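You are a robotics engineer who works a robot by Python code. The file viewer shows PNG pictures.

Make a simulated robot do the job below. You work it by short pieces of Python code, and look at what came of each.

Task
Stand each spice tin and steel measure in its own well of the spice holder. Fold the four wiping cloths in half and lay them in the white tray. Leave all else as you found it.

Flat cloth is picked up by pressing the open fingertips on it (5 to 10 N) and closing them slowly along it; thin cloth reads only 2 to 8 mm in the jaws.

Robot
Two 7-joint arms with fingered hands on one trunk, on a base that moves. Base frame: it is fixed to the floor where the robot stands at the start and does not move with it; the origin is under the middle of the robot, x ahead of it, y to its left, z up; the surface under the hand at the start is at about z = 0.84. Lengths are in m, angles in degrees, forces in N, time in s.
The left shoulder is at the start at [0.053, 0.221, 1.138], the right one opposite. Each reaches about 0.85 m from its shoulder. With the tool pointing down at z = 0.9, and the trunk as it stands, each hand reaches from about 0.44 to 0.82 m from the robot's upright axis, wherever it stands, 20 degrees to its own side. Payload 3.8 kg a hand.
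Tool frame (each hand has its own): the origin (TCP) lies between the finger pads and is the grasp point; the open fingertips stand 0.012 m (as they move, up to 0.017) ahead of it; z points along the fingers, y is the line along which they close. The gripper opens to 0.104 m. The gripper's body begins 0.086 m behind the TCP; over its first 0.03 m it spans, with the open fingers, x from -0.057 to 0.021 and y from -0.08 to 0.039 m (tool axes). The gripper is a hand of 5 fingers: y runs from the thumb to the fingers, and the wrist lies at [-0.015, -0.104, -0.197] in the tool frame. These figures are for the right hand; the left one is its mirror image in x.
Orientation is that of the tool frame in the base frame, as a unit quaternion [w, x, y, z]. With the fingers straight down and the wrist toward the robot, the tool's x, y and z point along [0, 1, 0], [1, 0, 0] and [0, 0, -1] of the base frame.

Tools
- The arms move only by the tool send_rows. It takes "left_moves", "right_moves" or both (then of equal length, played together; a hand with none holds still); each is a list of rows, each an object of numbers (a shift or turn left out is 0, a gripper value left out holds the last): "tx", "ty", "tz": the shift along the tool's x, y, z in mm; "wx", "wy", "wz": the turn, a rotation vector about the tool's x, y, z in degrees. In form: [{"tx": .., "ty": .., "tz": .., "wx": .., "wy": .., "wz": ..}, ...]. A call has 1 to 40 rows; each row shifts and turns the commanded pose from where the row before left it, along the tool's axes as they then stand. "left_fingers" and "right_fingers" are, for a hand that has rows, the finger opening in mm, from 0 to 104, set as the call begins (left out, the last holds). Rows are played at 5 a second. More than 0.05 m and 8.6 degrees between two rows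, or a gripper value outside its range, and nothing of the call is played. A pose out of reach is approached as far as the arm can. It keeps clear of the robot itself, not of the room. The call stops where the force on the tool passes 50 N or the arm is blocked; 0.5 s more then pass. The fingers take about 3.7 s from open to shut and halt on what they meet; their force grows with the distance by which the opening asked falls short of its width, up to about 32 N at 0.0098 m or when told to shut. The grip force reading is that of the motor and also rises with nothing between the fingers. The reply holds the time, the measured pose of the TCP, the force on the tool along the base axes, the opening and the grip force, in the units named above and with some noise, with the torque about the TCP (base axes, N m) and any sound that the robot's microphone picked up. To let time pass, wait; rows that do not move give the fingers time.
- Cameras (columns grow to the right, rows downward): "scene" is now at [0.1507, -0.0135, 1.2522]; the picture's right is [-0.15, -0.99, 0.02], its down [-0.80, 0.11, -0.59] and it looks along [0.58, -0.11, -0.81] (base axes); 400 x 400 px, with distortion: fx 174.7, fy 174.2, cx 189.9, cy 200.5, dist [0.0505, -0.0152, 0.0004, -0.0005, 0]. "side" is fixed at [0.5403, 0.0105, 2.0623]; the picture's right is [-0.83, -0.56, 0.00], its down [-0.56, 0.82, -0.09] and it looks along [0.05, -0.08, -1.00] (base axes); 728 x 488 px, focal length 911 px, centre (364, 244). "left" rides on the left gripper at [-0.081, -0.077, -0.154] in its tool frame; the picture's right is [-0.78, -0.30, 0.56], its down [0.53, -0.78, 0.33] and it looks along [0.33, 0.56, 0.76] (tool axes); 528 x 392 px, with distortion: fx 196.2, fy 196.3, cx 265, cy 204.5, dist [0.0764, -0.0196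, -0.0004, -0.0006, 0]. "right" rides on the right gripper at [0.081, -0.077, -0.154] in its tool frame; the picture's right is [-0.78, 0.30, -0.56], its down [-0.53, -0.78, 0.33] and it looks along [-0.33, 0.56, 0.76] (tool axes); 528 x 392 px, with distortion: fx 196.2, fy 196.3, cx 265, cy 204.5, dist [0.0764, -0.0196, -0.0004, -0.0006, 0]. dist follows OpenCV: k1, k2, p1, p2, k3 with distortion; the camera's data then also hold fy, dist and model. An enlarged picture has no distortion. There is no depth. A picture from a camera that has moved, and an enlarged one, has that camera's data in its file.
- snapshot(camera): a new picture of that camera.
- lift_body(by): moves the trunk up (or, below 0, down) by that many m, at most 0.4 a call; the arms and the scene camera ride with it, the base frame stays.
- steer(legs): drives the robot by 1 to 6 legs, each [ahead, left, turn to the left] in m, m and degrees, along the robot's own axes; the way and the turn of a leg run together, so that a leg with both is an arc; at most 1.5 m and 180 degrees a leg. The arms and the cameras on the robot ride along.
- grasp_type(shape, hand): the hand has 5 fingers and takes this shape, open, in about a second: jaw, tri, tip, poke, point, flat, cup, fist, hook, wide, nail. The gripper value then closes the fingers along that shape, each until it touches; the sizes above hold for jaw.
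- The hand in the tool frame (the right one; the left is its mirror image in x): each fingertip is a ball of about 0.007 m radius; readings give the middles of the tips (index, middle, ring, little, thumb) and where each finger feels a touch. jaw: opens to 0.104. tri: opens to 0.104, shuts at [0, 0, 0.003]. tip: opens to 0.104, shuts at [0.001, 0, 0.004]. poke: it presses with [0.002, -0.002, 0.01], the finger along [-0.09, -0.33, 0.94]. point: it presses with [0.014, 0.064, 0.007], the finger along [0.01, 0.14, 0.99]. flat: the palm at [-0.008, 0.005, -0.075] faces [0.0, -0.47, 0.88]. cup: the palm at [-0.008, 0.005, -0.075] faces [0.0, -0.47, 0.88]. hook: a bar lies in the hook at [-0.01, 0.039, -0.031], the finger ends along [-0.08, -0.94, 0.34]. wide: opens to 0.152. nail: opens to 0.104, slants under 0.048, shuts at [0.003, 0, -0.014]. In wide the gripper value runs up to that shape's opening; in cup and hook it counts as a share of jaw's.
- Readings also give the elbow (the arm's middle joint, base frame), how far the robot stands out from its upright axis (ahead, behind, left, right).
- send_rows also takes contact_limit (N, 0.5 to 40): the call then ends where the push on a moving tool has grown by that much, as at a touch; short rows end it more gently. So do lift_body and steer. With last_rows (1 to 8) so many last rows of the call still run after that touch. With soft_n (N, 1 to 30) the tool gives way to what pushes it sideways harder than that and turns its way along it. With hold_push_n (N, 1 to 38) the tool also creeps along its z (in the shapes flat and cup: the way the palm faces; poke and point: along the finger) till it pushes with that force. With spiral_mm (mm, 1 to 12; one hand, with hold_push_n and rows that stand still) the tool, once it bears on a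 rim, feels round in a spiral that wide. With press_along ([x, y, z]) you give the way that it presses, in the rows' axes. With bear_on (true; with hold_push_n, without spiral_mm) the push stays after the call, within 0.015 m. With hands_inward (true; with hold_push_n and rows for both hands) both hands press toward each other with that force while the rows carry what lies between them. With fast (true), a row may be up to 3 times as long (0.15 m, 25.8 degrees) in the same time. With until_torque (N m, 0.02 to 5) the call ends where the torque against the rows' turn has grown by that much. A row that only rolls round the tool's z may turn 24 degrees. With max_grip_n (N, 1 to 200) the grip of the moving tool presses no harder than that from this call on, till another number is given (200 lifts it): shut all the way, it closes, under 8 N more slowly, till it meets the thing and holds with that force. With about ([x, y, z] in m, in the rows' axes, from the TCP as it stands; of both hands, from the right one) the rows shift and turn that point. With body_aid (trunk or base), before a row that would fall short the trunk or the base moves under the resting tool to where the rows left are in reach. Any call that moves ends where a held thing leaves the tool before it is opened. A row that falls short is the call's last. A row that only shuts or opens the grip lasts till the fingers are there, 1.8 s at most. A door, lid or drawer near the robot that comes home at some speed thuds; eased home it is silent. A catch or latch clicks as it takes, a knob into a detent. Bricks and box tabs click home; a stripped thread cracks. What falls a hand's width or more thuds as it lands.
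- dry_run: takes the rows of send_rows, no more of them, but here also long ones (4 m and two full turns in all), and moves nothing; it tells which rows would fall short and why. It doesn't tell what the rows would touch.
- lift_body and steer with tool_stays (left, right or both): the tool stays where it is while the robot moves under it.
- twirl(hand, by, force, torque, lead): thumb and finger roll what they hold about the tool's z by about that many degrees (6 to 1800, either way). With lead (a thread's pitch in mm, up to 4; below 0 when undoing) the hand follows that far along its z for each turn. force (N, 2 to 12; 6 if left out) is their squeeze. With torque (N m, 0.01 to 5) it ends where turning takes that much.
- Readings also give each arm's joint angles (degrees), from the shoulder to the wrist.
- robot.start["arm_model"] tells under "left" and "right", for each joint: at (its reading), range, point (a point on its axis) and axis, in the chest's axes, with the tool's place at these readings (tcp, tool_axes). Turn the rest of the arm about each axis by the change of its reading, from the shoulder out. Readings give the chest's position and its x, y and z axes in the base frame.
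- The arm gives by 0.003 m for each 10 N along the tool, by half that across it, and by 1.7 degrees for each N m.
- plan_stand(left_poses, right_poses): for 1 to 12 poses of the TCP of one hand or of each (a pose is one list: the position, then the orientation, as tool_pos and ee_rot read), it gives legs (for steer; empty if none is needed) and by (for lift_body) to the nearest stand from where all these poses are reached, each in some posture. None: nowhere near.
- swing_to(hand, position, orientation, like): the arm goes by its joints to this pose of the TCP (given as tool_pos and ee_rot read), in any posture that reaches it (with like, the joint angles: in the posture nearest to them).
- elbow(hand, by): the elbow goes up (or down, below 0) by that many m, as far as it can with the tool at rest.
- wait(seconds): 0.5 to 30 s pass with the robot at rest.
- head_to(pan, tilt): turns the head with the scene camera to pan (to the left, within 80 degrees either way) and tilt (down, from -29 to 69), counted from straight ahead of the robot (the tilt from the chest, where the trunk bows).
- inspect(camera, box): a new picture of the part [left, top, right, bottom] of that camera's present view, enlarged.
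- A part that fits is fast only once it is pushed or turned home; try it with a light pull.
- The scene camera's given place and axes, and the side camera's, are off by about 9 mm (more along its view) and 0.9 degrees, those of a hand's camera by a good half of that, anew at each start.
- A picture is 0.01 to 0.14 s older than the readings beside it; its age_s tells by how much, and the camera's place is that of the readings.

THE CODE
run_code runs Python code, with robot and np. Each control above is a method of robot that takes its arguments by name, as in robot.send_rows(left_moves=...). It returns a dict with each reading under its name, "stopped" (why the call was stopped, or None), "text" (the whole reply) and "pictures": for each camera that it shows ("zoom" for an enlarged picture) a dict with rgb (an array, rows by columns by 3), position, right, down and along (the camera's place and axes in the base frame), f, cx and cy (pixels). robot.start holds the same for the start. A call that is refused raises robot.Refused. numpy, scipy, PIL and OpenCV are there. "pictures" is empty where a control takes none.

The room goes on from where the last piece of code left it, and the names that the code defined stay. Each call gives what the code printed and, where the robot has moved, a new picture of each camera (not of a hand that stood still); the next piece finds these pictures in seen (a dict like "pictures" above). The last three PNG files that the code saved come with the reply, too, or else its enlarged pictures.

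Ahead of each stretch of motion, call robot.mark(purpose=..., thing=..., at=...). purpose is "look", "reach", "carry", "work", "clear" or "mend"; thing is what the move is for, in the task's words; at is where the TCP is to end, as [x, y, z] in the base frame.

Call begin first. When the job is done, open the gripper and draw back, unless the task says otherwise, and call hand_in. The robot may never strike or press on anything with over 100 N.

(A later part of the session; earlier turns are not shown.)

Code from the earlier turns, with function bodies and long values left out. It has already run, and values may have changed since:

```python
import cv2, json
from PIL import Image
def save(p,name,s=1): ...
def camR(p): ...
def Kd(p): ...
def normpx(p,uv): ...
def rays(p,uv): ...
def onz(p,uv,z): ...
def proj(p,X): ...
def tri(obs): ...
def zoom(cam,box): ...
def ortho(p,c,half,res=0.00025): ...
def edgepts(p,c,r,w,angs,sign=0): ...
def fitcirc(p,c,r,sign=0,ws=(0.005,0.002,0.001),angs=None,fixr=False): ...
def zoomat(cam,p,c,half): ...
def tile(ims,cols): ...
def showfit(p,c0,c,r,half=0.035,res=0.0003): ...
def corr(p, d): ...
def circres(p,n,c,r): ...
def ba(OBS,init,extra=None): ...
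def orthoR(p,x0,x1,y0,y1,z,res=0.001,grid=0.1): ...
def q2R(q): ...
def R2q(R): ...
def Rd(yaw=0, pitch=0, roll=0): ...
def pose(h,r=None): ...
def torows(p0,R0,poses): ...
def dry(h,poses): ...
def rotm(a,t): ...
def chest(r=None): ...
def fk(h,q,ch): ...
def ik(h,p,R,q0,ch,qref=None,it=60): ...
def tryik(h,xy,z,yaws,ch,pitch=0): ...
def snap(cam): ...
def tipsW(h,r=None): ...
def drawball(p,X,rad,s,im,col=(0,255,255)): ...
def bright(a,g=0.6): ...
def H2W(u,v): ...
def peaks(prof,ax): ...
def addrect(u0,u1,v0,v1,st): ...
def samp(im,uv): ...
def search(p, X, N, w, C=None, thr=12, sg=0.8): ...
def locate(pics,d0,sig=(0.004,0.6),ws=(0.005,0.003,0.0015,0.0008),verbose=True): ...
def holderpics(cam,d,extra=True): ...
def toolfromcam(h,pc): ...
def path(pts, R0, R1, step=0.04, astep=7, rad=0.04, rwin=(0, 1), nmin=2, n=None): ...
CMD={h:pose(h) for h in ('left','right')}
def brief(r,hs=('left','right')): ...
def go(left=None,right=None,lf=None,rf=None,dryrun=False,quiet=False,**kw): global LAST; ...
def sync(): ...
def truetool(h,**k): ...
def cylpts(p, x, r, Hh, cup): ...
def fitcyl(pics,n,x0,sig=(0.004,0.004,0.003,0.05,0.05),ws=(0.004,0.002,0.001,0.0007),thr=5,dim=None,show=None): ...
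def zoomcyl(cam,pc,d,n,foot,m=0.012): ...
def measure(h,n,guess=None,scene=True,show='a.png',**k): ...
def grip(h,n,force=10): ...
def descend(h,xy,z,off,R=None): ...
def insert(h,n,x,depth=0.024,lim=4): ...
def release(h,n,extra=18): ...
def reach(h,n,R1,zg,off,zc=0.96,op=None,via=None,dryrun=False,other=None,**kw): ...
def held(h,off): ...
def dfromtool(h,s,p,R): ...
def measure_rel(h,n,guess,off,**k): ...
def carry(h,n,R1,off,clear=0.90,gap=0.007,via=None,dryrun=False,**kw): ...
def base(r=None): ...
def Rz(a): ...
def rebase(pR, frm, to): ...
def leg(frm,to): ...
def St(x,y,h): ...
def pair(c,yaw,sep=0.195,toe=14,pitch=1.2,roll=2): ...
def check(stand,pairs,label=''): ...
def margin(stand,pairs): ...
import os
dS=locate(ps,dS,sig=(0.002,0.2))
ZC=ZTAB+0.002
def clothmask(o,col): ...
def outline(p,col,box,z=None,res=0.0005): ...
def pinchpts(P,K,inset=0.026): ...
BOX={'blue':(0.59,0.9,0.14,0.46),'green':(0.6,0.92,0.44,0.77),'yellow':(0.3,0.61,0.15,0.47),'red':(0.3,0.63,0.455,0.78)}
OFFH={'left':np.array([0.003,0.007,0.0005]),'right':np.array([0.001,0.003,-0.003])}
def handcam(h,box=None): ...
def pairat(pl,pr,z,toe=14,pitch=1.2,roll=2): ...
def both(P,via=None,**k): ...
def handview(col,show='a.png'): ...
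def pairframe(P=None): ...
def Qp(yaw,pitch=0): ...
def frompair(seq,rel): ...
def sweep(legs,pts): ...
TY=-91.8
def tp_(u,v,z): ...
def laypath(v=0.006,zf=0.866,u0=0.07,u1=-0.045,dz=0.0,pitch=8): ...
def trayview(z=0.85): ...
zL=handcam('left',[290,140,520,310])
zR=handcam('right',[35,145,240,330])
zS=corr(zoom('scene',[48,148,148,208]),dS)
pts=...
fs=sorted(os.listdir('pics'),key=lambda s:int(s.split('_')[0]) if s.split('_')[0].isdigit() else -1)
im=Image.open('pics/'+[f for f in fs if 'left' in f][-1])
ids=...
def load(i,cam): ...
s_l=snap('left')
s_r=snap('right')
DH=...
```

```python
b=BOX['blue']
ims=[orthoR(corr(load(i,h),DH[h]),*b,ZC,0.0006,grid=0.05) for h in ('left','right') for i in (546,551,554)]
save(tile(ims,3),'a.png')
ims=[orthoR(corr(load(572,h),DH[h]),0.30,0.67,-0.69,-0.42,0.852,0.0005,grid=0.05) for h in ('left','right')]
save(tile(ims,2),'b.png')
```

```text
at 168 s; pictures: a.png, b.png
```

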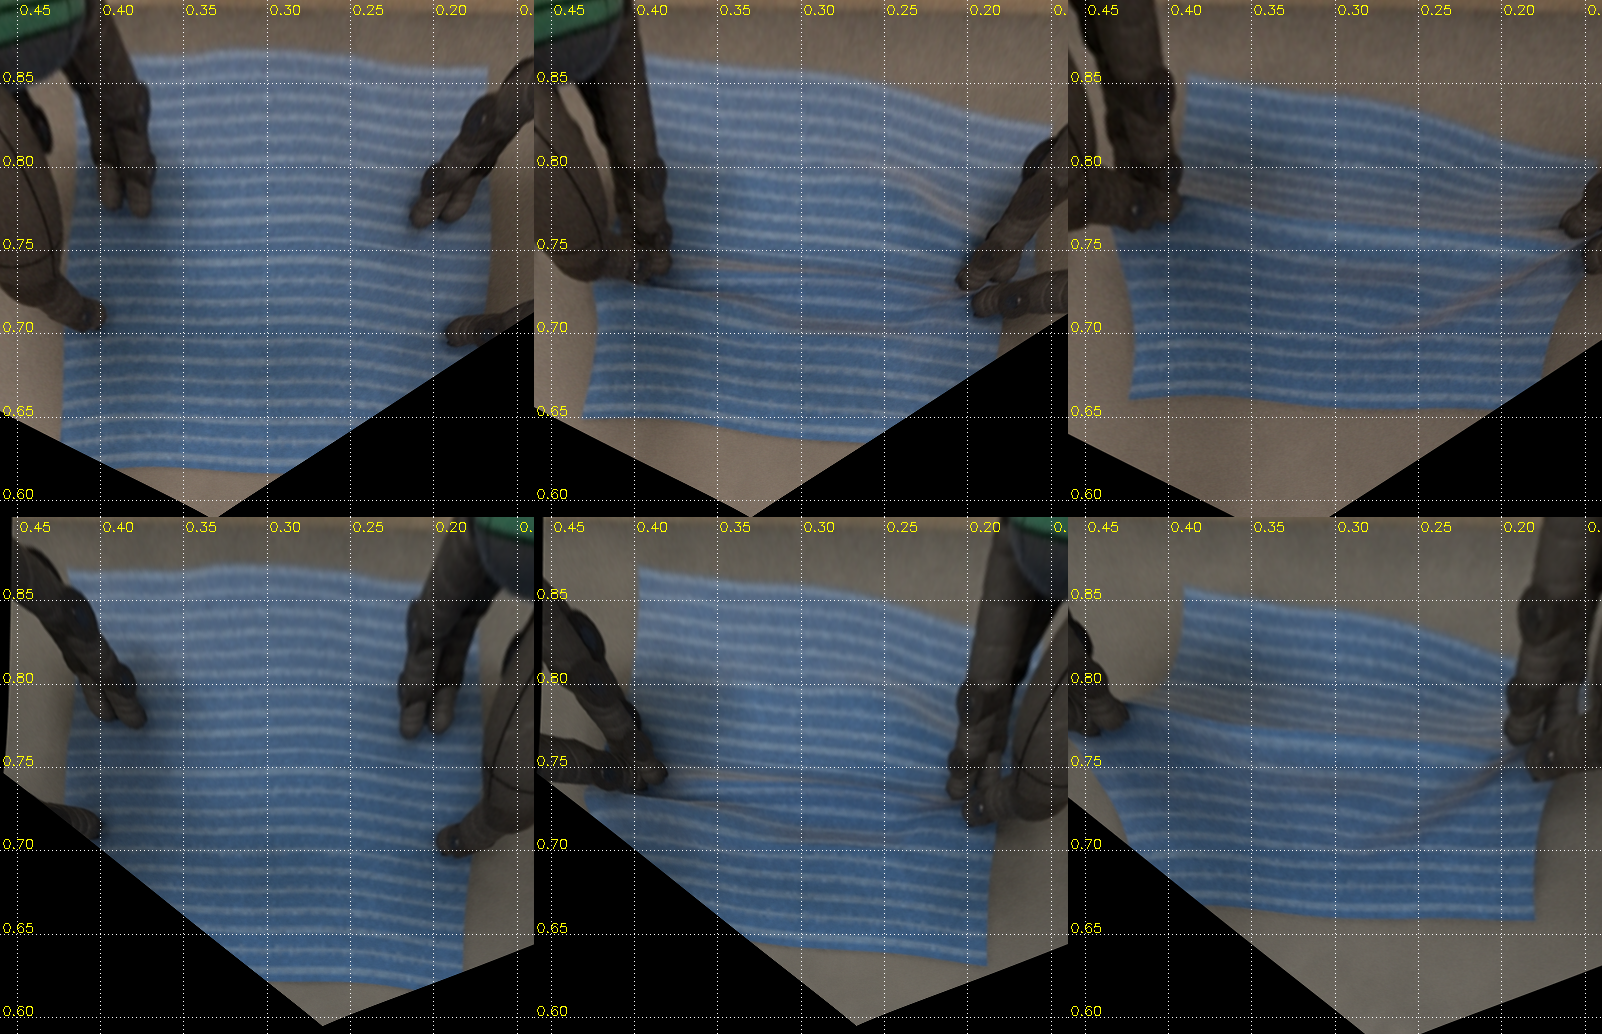

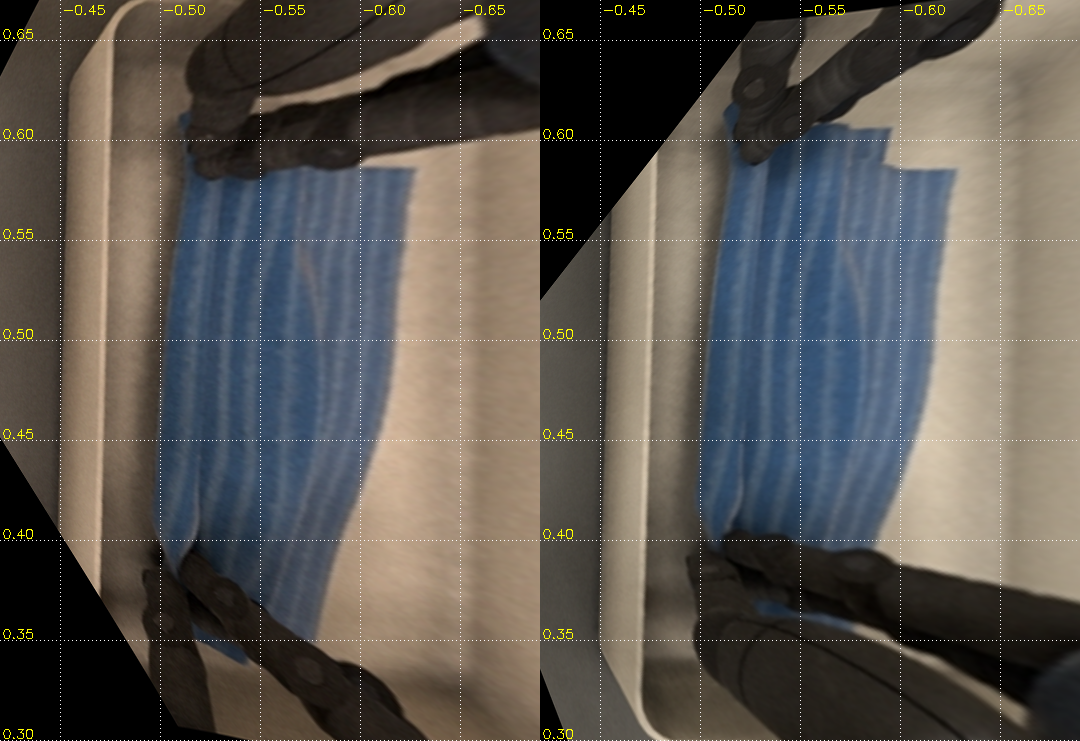

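View /workdir/runs/start0/a.png

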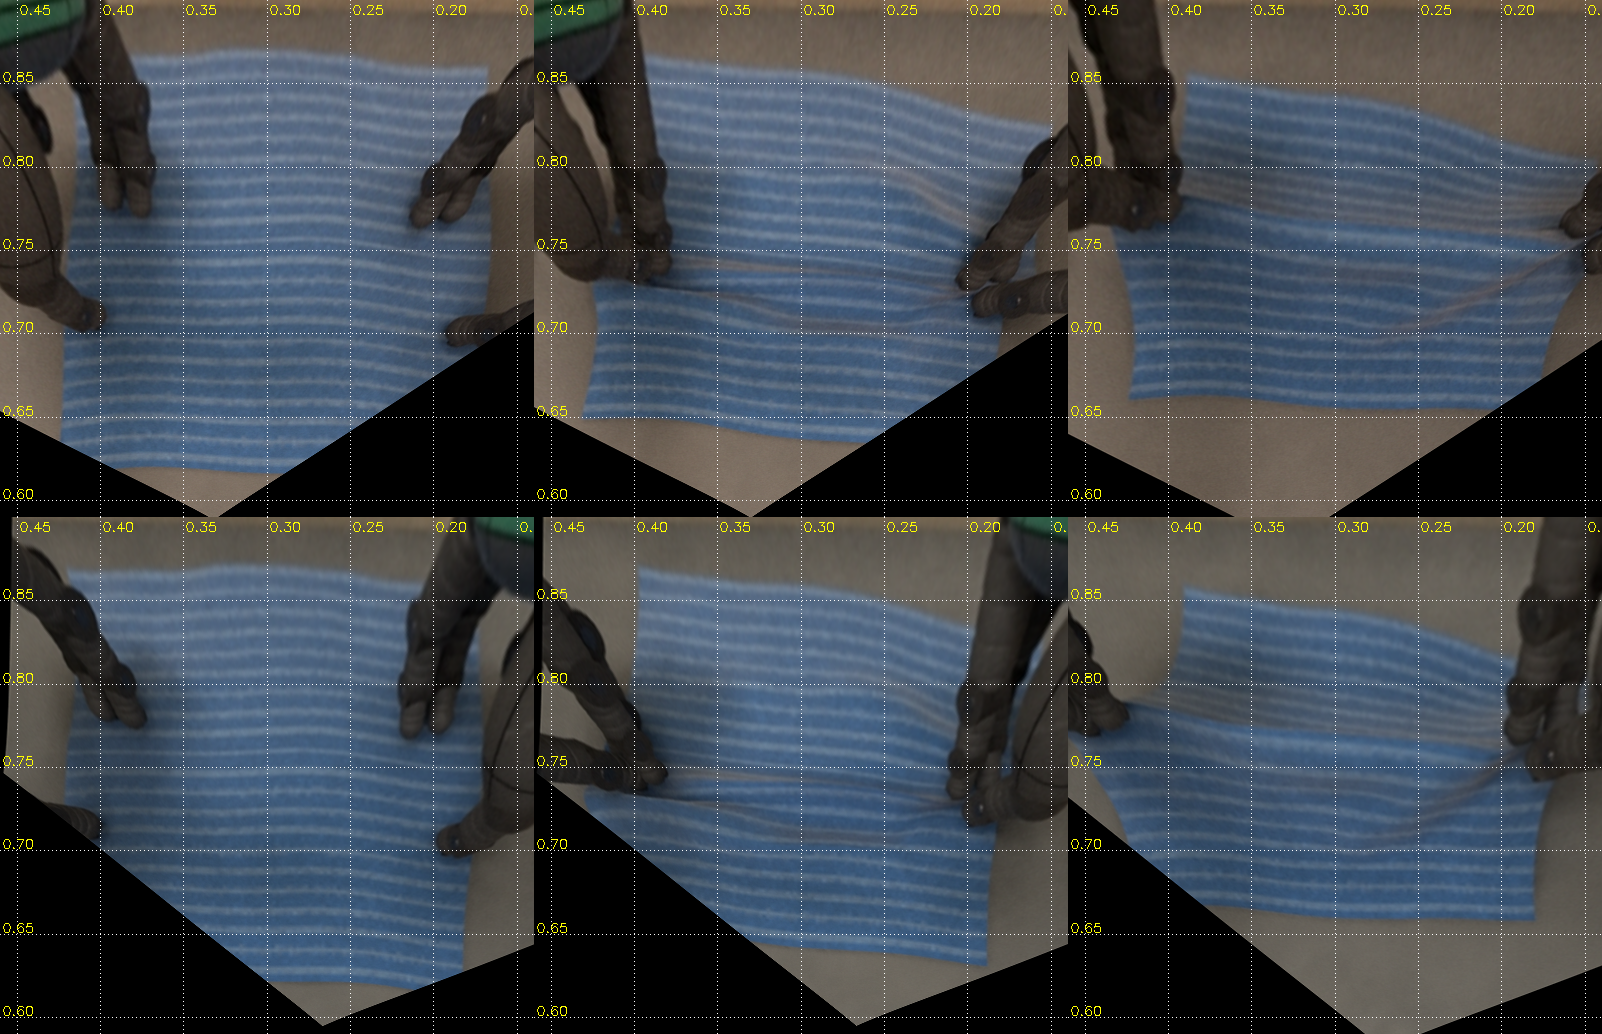

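```python
def sideview(pc,h,r=None,res=0.0003):
    p,R=pose(h,r);p=p+OFFH[h]
    ys=np.arange(-0.09,0.09,res);zs_=np.arange(-0.11,0.03,res);YY,ZZ=np.meshgrid(ys,zs_)
    X=p+R.apply(np.c_[np.zeros(YY.size),YY.ravel(),ZZ.ravel()]);uv=proj(pc,X).astype(np.float32)
    o=bright(cv2.remap(pc['rgb'],uv[:,0].reshape(YY.shape),uv[:,1].reshape(YY.shape),cv2.INTER_CUBIC)).copy()
    for y in np.arange(-0.08,0.09,0.02): j=int((y+0.09)/res);o[::4,j]=255;cv2.putText(o,'%d'%round(y*1000),(j+2,12),0,0.4,(255,255,0),1)
    for z in np.arange(-0.10,0.03,0.02): i=int((z+0.11)/res);o[i,::4]=255;cv2.putText(o,'%d'%round(z*1000),(2,i-2),0,0.4,(255,255,0),1)
    return o
save(tile([sideview(handcam('left'),'right'),sideview(handcam('right'),'right'),sideview(corr(snap('scene'),dS),'right')],3),'a.png')
save(orthoR(zL,0.32,0.65,-0.67,-0.44,0.855,0.0003,grid=0.02),'b.png')
```

```text
at 168 s; pictures: a.png, b.png
```

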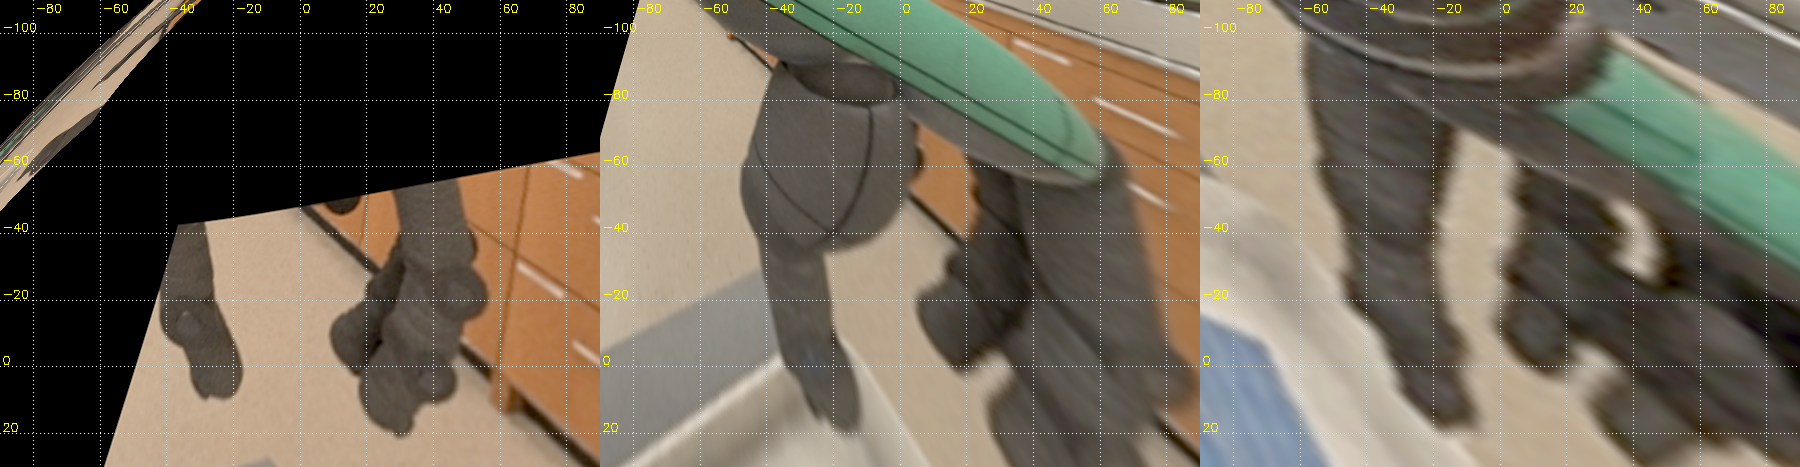

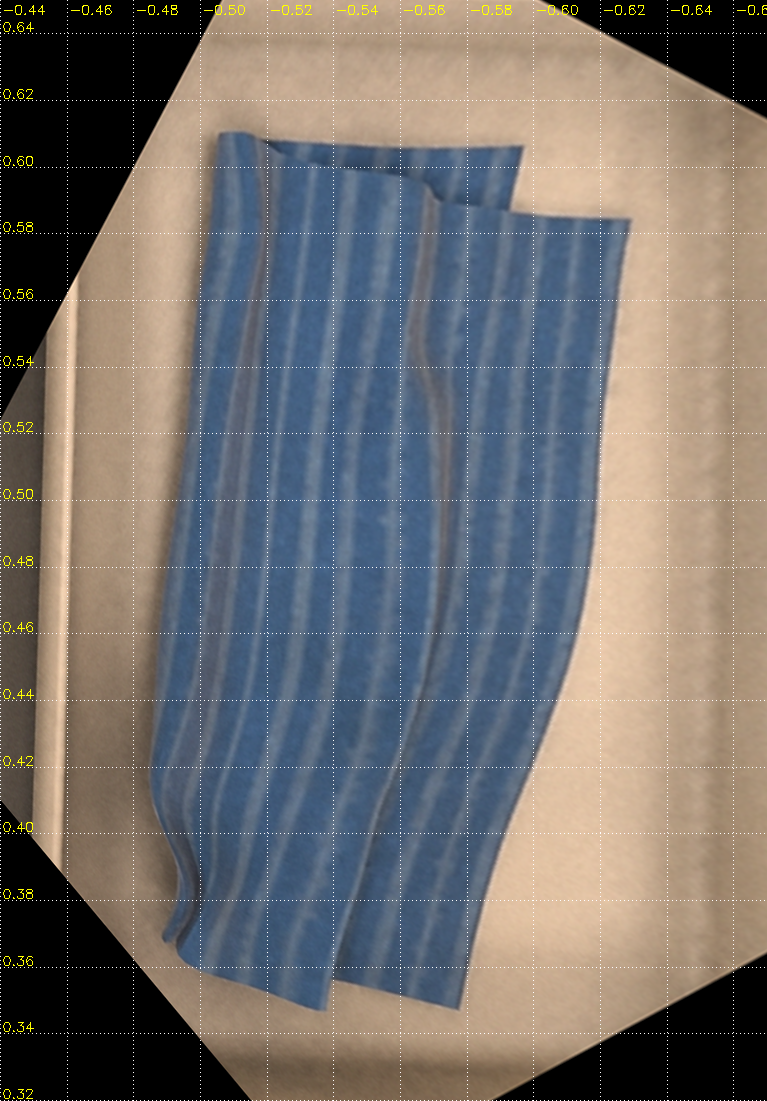

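```python
robot.mark(purpose='mend',thing='blue wiping cloth',at=[0.497,-0.509,0.86])
PP=pairat([0.590,-0.514],[0.402,-0.505],0.905,pitch=0.0);pa=both(PP,via=np.array([0,0,0.04]),step=0.03)
rr=go(**pa,dryrun=True)
if 'every row' in rr['text']: go(**pa,lf=24,rf=22)
def handview2(box,z,show='a.png',res=0.0004,extra=None):
    ims=[]
    for h in ('left','right'):
        pc=handcam(h);o=orthoR(pc,*box,z,res,grid=0.02);T=tipsW(h)+OFFH[h]
        for t in T[[0,1,4]]: cv2.circle(o,(int((box[3]-t[1])/res),int((box[1]-t[0])/res)),int(0.007/res),(255,0,0),1)
        ims.append(o);print(h,'tcp',pose(h)[0]+OFFH[h])
    save(tile(ims,2),show)
handview2((0.32,0.65,-0.67,-0.43),0.855);handview2((0.32,0.65,-0.67,-0.43),0.886,'b.png')
```

```text
7 rows; ['every row is in reach']
t 170.4 stopped: None
left [0.5876, -0.5209, 0.9035] F [0.1, 0.0, 0.2] open 0.0231 grip 0.1 q [72.5, 61.5, -61.4, 84.3, 96.5, -62.0, -29.4] elb [0.5579, -0.1079, 1.0829]
right [0.4012, -0.5069, 0.9087] F [0.2, 0.1, 0.0] open 0.0224 grip 0.1 q [91.5, -2.0, -89.5, 87.5, 46.6, -98.4, 104.1] elb [0.0539, -0.5359, 1.1069]
   left joints allow a turn about the tool's z of : [70.0, -190.0]
   right joints allow a turn about the tool's z of : [50.0, -170.0]
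left tcp [ 0.5906 -0.5139  0.904 ]
right tcp [ 0.4022 -0.5039  0.9057]
left tcp [ 0.5906 -0.5139  0.904 ]
right tcp [ 0.4022 -0.5039  0.9057]
at 170 s; pictures: scene, right, left, side, a.png, b.png
```

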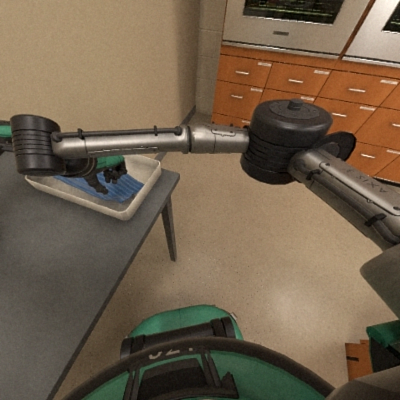

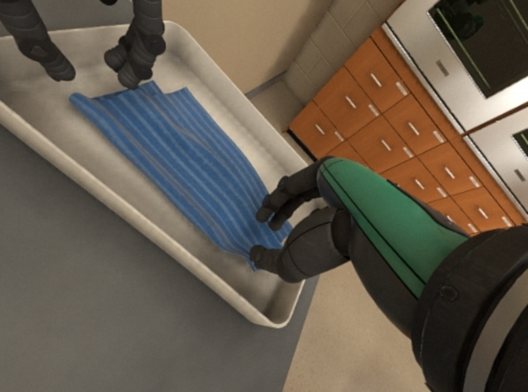

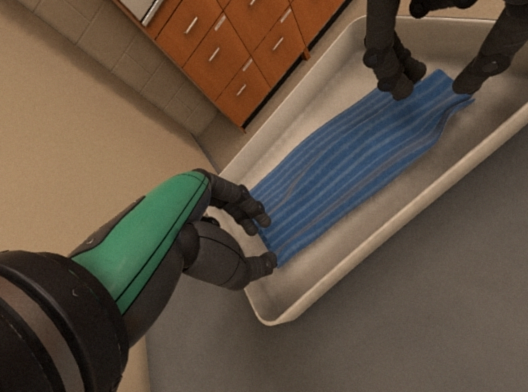

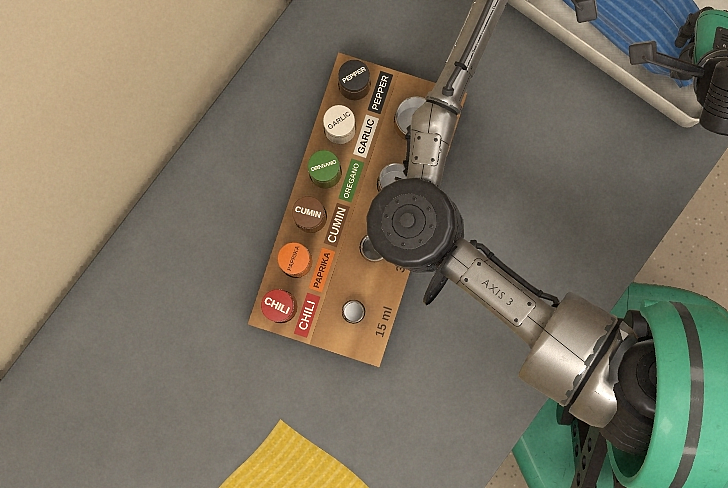

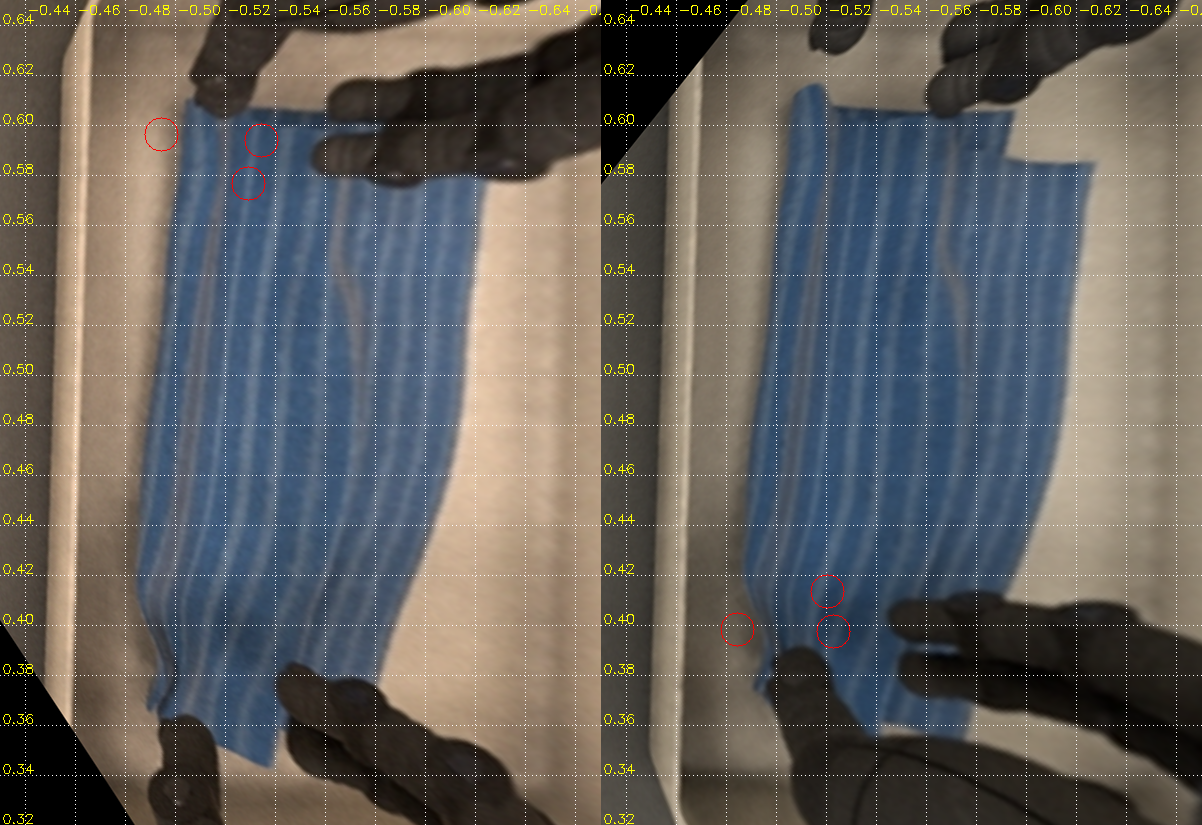

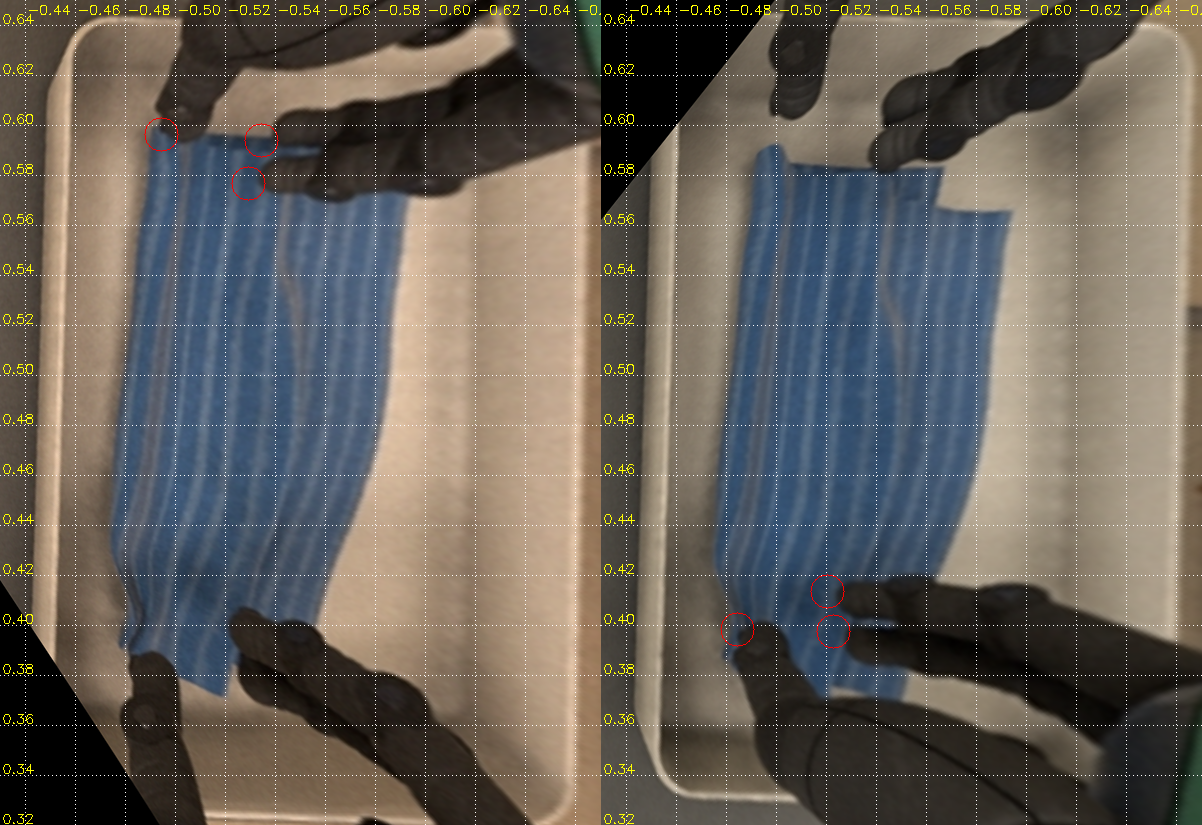

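```python
PP=pairat([0.587,-0.5145],[0.402,-0.5035],0.859,pitch=0.0);pa=both(PP,step=0.012)
r=go(**pa,contact_limit=3)
if not r['stopped']:
    r=go(left=[CMD['left']],right=[CMD['right']],lf=0,rf=0,max_grip_n=25)
    print(r['left_fingertips'],r['right_fingertips'])
handview2((0.32,0.65,-0.67,-0.43),0.852)
```

```text
t 172.9 stopped: None
left [0.5848, -0.5214, 0.8578] F [0.2, 0.1, 0.4] open 0.0231 grip 0.0 q [67.9, 60.2, -62.0, 82.7, 95.9, -57.4, -32.4] elb [0.555, -0.11, 1.068]
right [0.4016, -0.5058, 0.8632] F [0.2, 0.4, 0.7] open 0.0228 grip 0.0 q [87.2, -2.8, -92.8, 85.3, 42.8, -95.7, 106.3] elb [0.0561, -0.5299, 1.083]
   left joints allow a turn about the tool's z of : [70.0, -190.0]
   right joints allow a turn about the tool's z of : [50.0, -170.0]
right off by [1.6 0.3 4.7] 0.5
t 175.0 stopped: None
left [0.5845, -0.5213, 0.8583] F [-0.4, 0.0, 0.6] open 0.0 grip 24.8 q [67.9, 60.2, -62.0, 82.7, 95.9, -57.4, -32.3] elb [0.555, -0.1089, 1.068]
right [0.4026, -0.5062, 0.8667] F [2.4, 0.0, 7.3] open 0.0 grip 25.4 q [87.4, -2.8, -92.5, 85.4, 42.8, -95.8, 106.3] elb [0.0561, -0.5299, 1.0849]
   left_mean force : [-0.03, 0.02, 0.54]
   right_mean force : [0.98, 0.4, 3.12]
   left joints allow a turn about the tool's z of : [70.0, -190.0]
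   right joints allow a turn about the tool's z of : [50.0, -170.0]
[[-0.0114, 0.0047, 0.0053], [0.0085, 0.0042, 0.0047], [0.0253, -0.0066, -0.0613], [0.0358, -0.0072, -0.0659], [-0.0001, -0.0091, 0.0045]] [[0.0092, 0.0006, 0.0036], [-0.0094, 0.0018, 0.0039], [-0.025, -0.0069, -0.0598], [-0.0361, -0.0072, -0.0662], [-0.0001, -0.0005, 0.0007]]
left tcp [ 0.5875 -0.5143  0.8588]
right tcp [ 0.4036 -0.5032  0.8637]
at 175 s; pictures: scene, right, left, side, a.png
```

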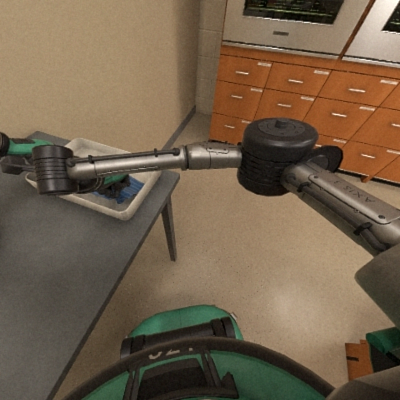

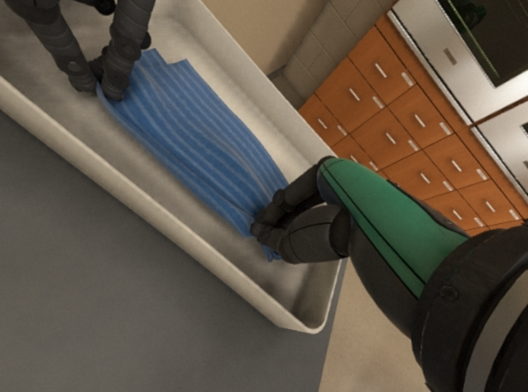

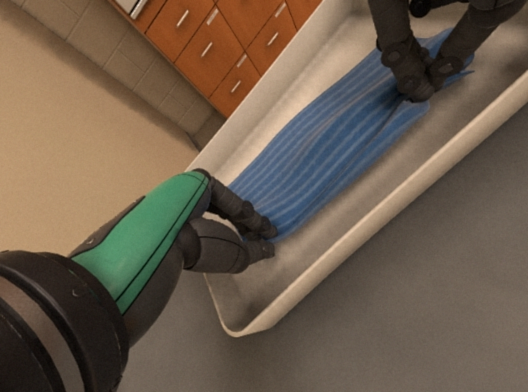

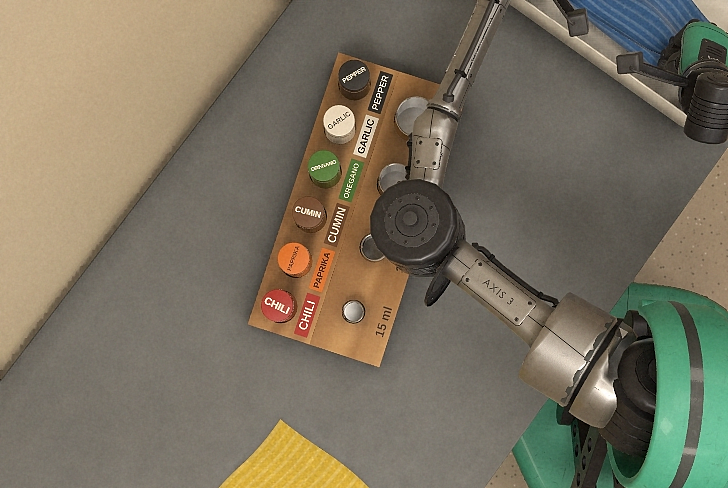

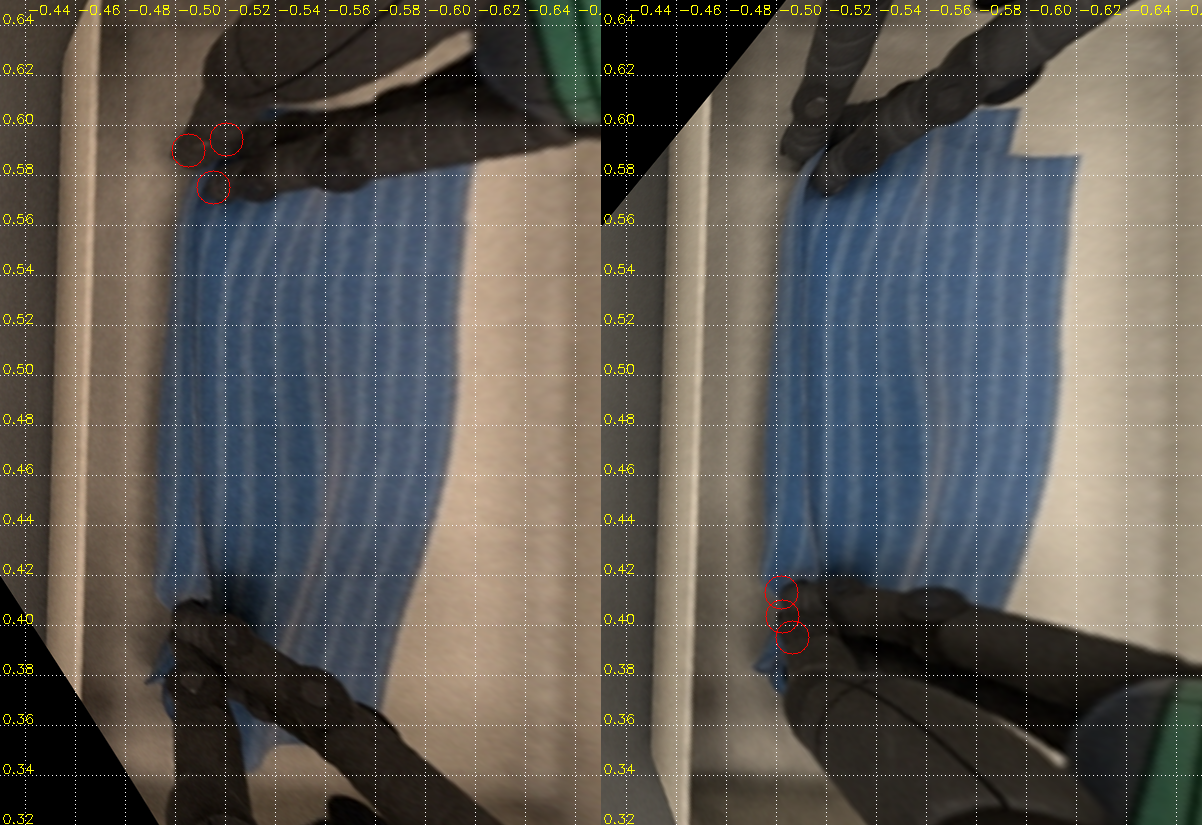

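```python
c0,Q0,REL=pairframe()
for h,s in (('left',1),('right',-1)): REL[h]=(np.array([0,s*0.094,0.]),REL[h][1])
pa=frompair(path([c0,c0+[0,-0.005,0.05],tp_(0.10,0.01,1.02)],Q0,Qp(TY),step=0.02,rad=0.04),REL)
rr=go(**pa,dryrun=True);r=go(**pa)
save(zoom('scene',[15,80,175,230]),'a.png',2.5)
```

```text
14 rows; ['every row is in reach']
right off by [ 0.1 -0.6 -4.3] 0.6
t 178.3 stopped: None
left [0.5829, -0.6688, 1.0191] F [0.2, 0.0, -0.1] open 0.0 grip 24.9 q [96.6, 26.0, -61.9, 37.2, 89.8, -75.2, -35.9] elb [0.494, -0.2831, 1.1442]
right [0.396, -0.6599, 1.0187] F [0.0, 0.5, -0.3] open 0.0 grip 2.8 q [101.6, 4.4, -80.9, 69.7, 53.7, -91.1, 78.4] elb [0.0271, -0.5551, 1.16]
   left joints allow a turn about the tool's z of : [0.0, -110.0]
   right joints allow a turn about the tool's z of : [40.0, -110.0]
at 178 s; pictures: scene, right, left, side, a.png
```

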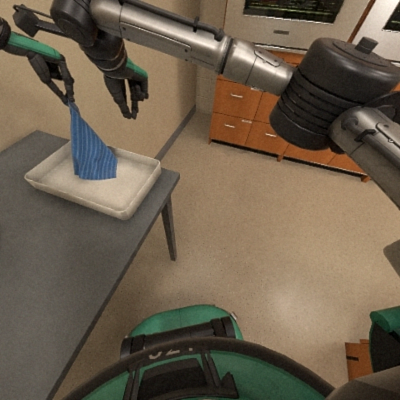

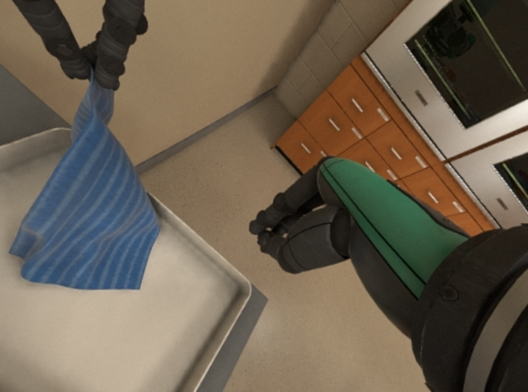

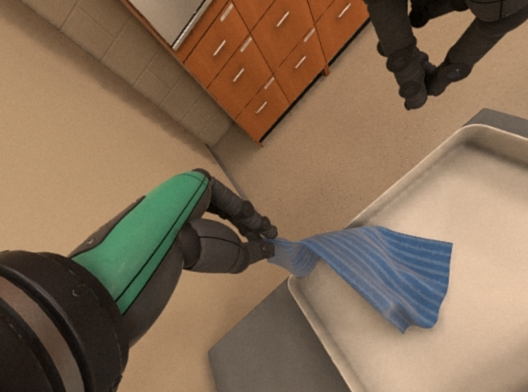

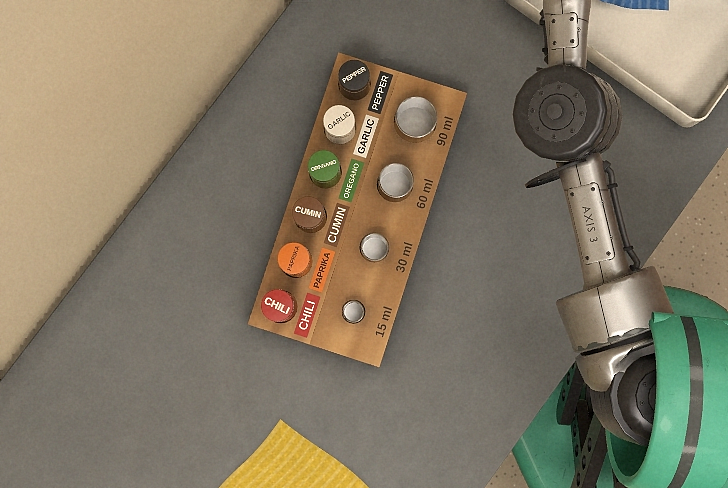

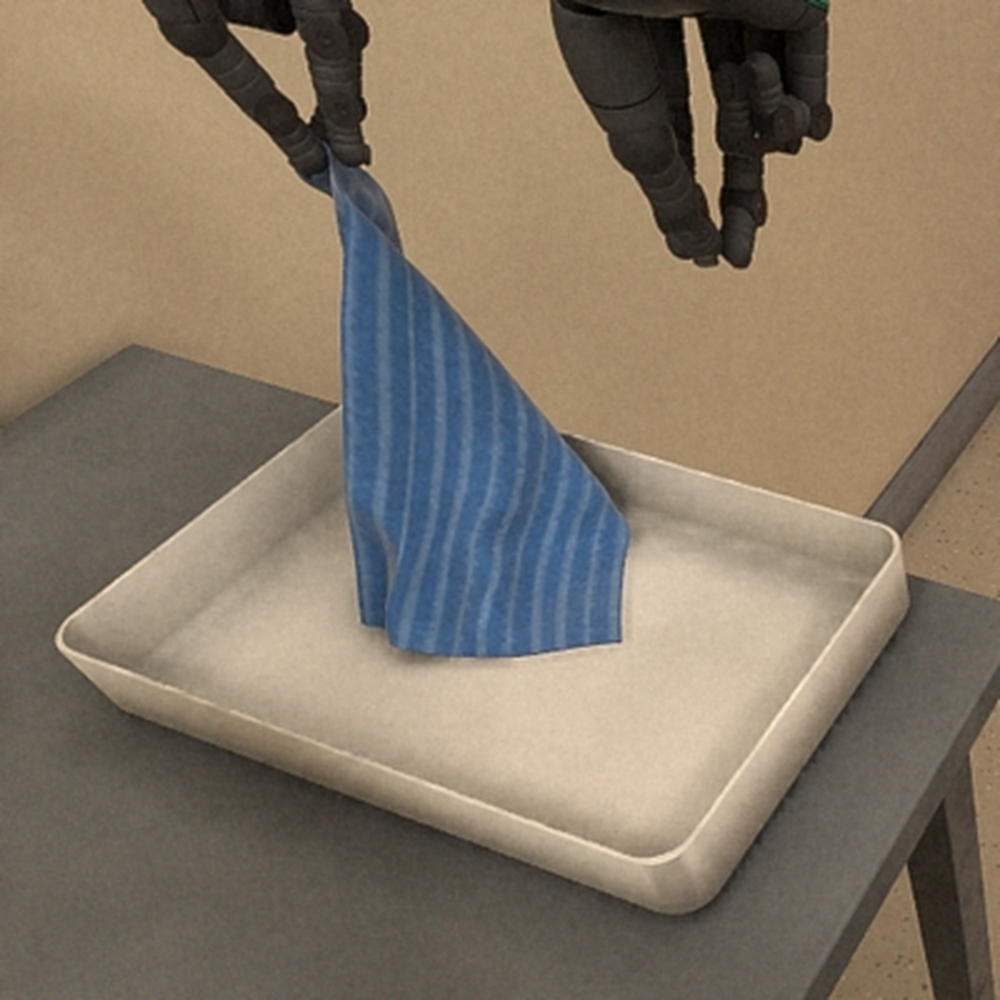

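```python
zL=handcam('left',[255,200,475,360]);zR=handcam('right',[0,120,190,305]);zS=corr(zoom('scene',[55,130,135,195]),dS)
save(zL,'a.png',2.5);save(zR,'b.png',2.5);save(zS,'c.png',3)
```

```text
at 179 s; pictures: a.png, b.png, c.png
```

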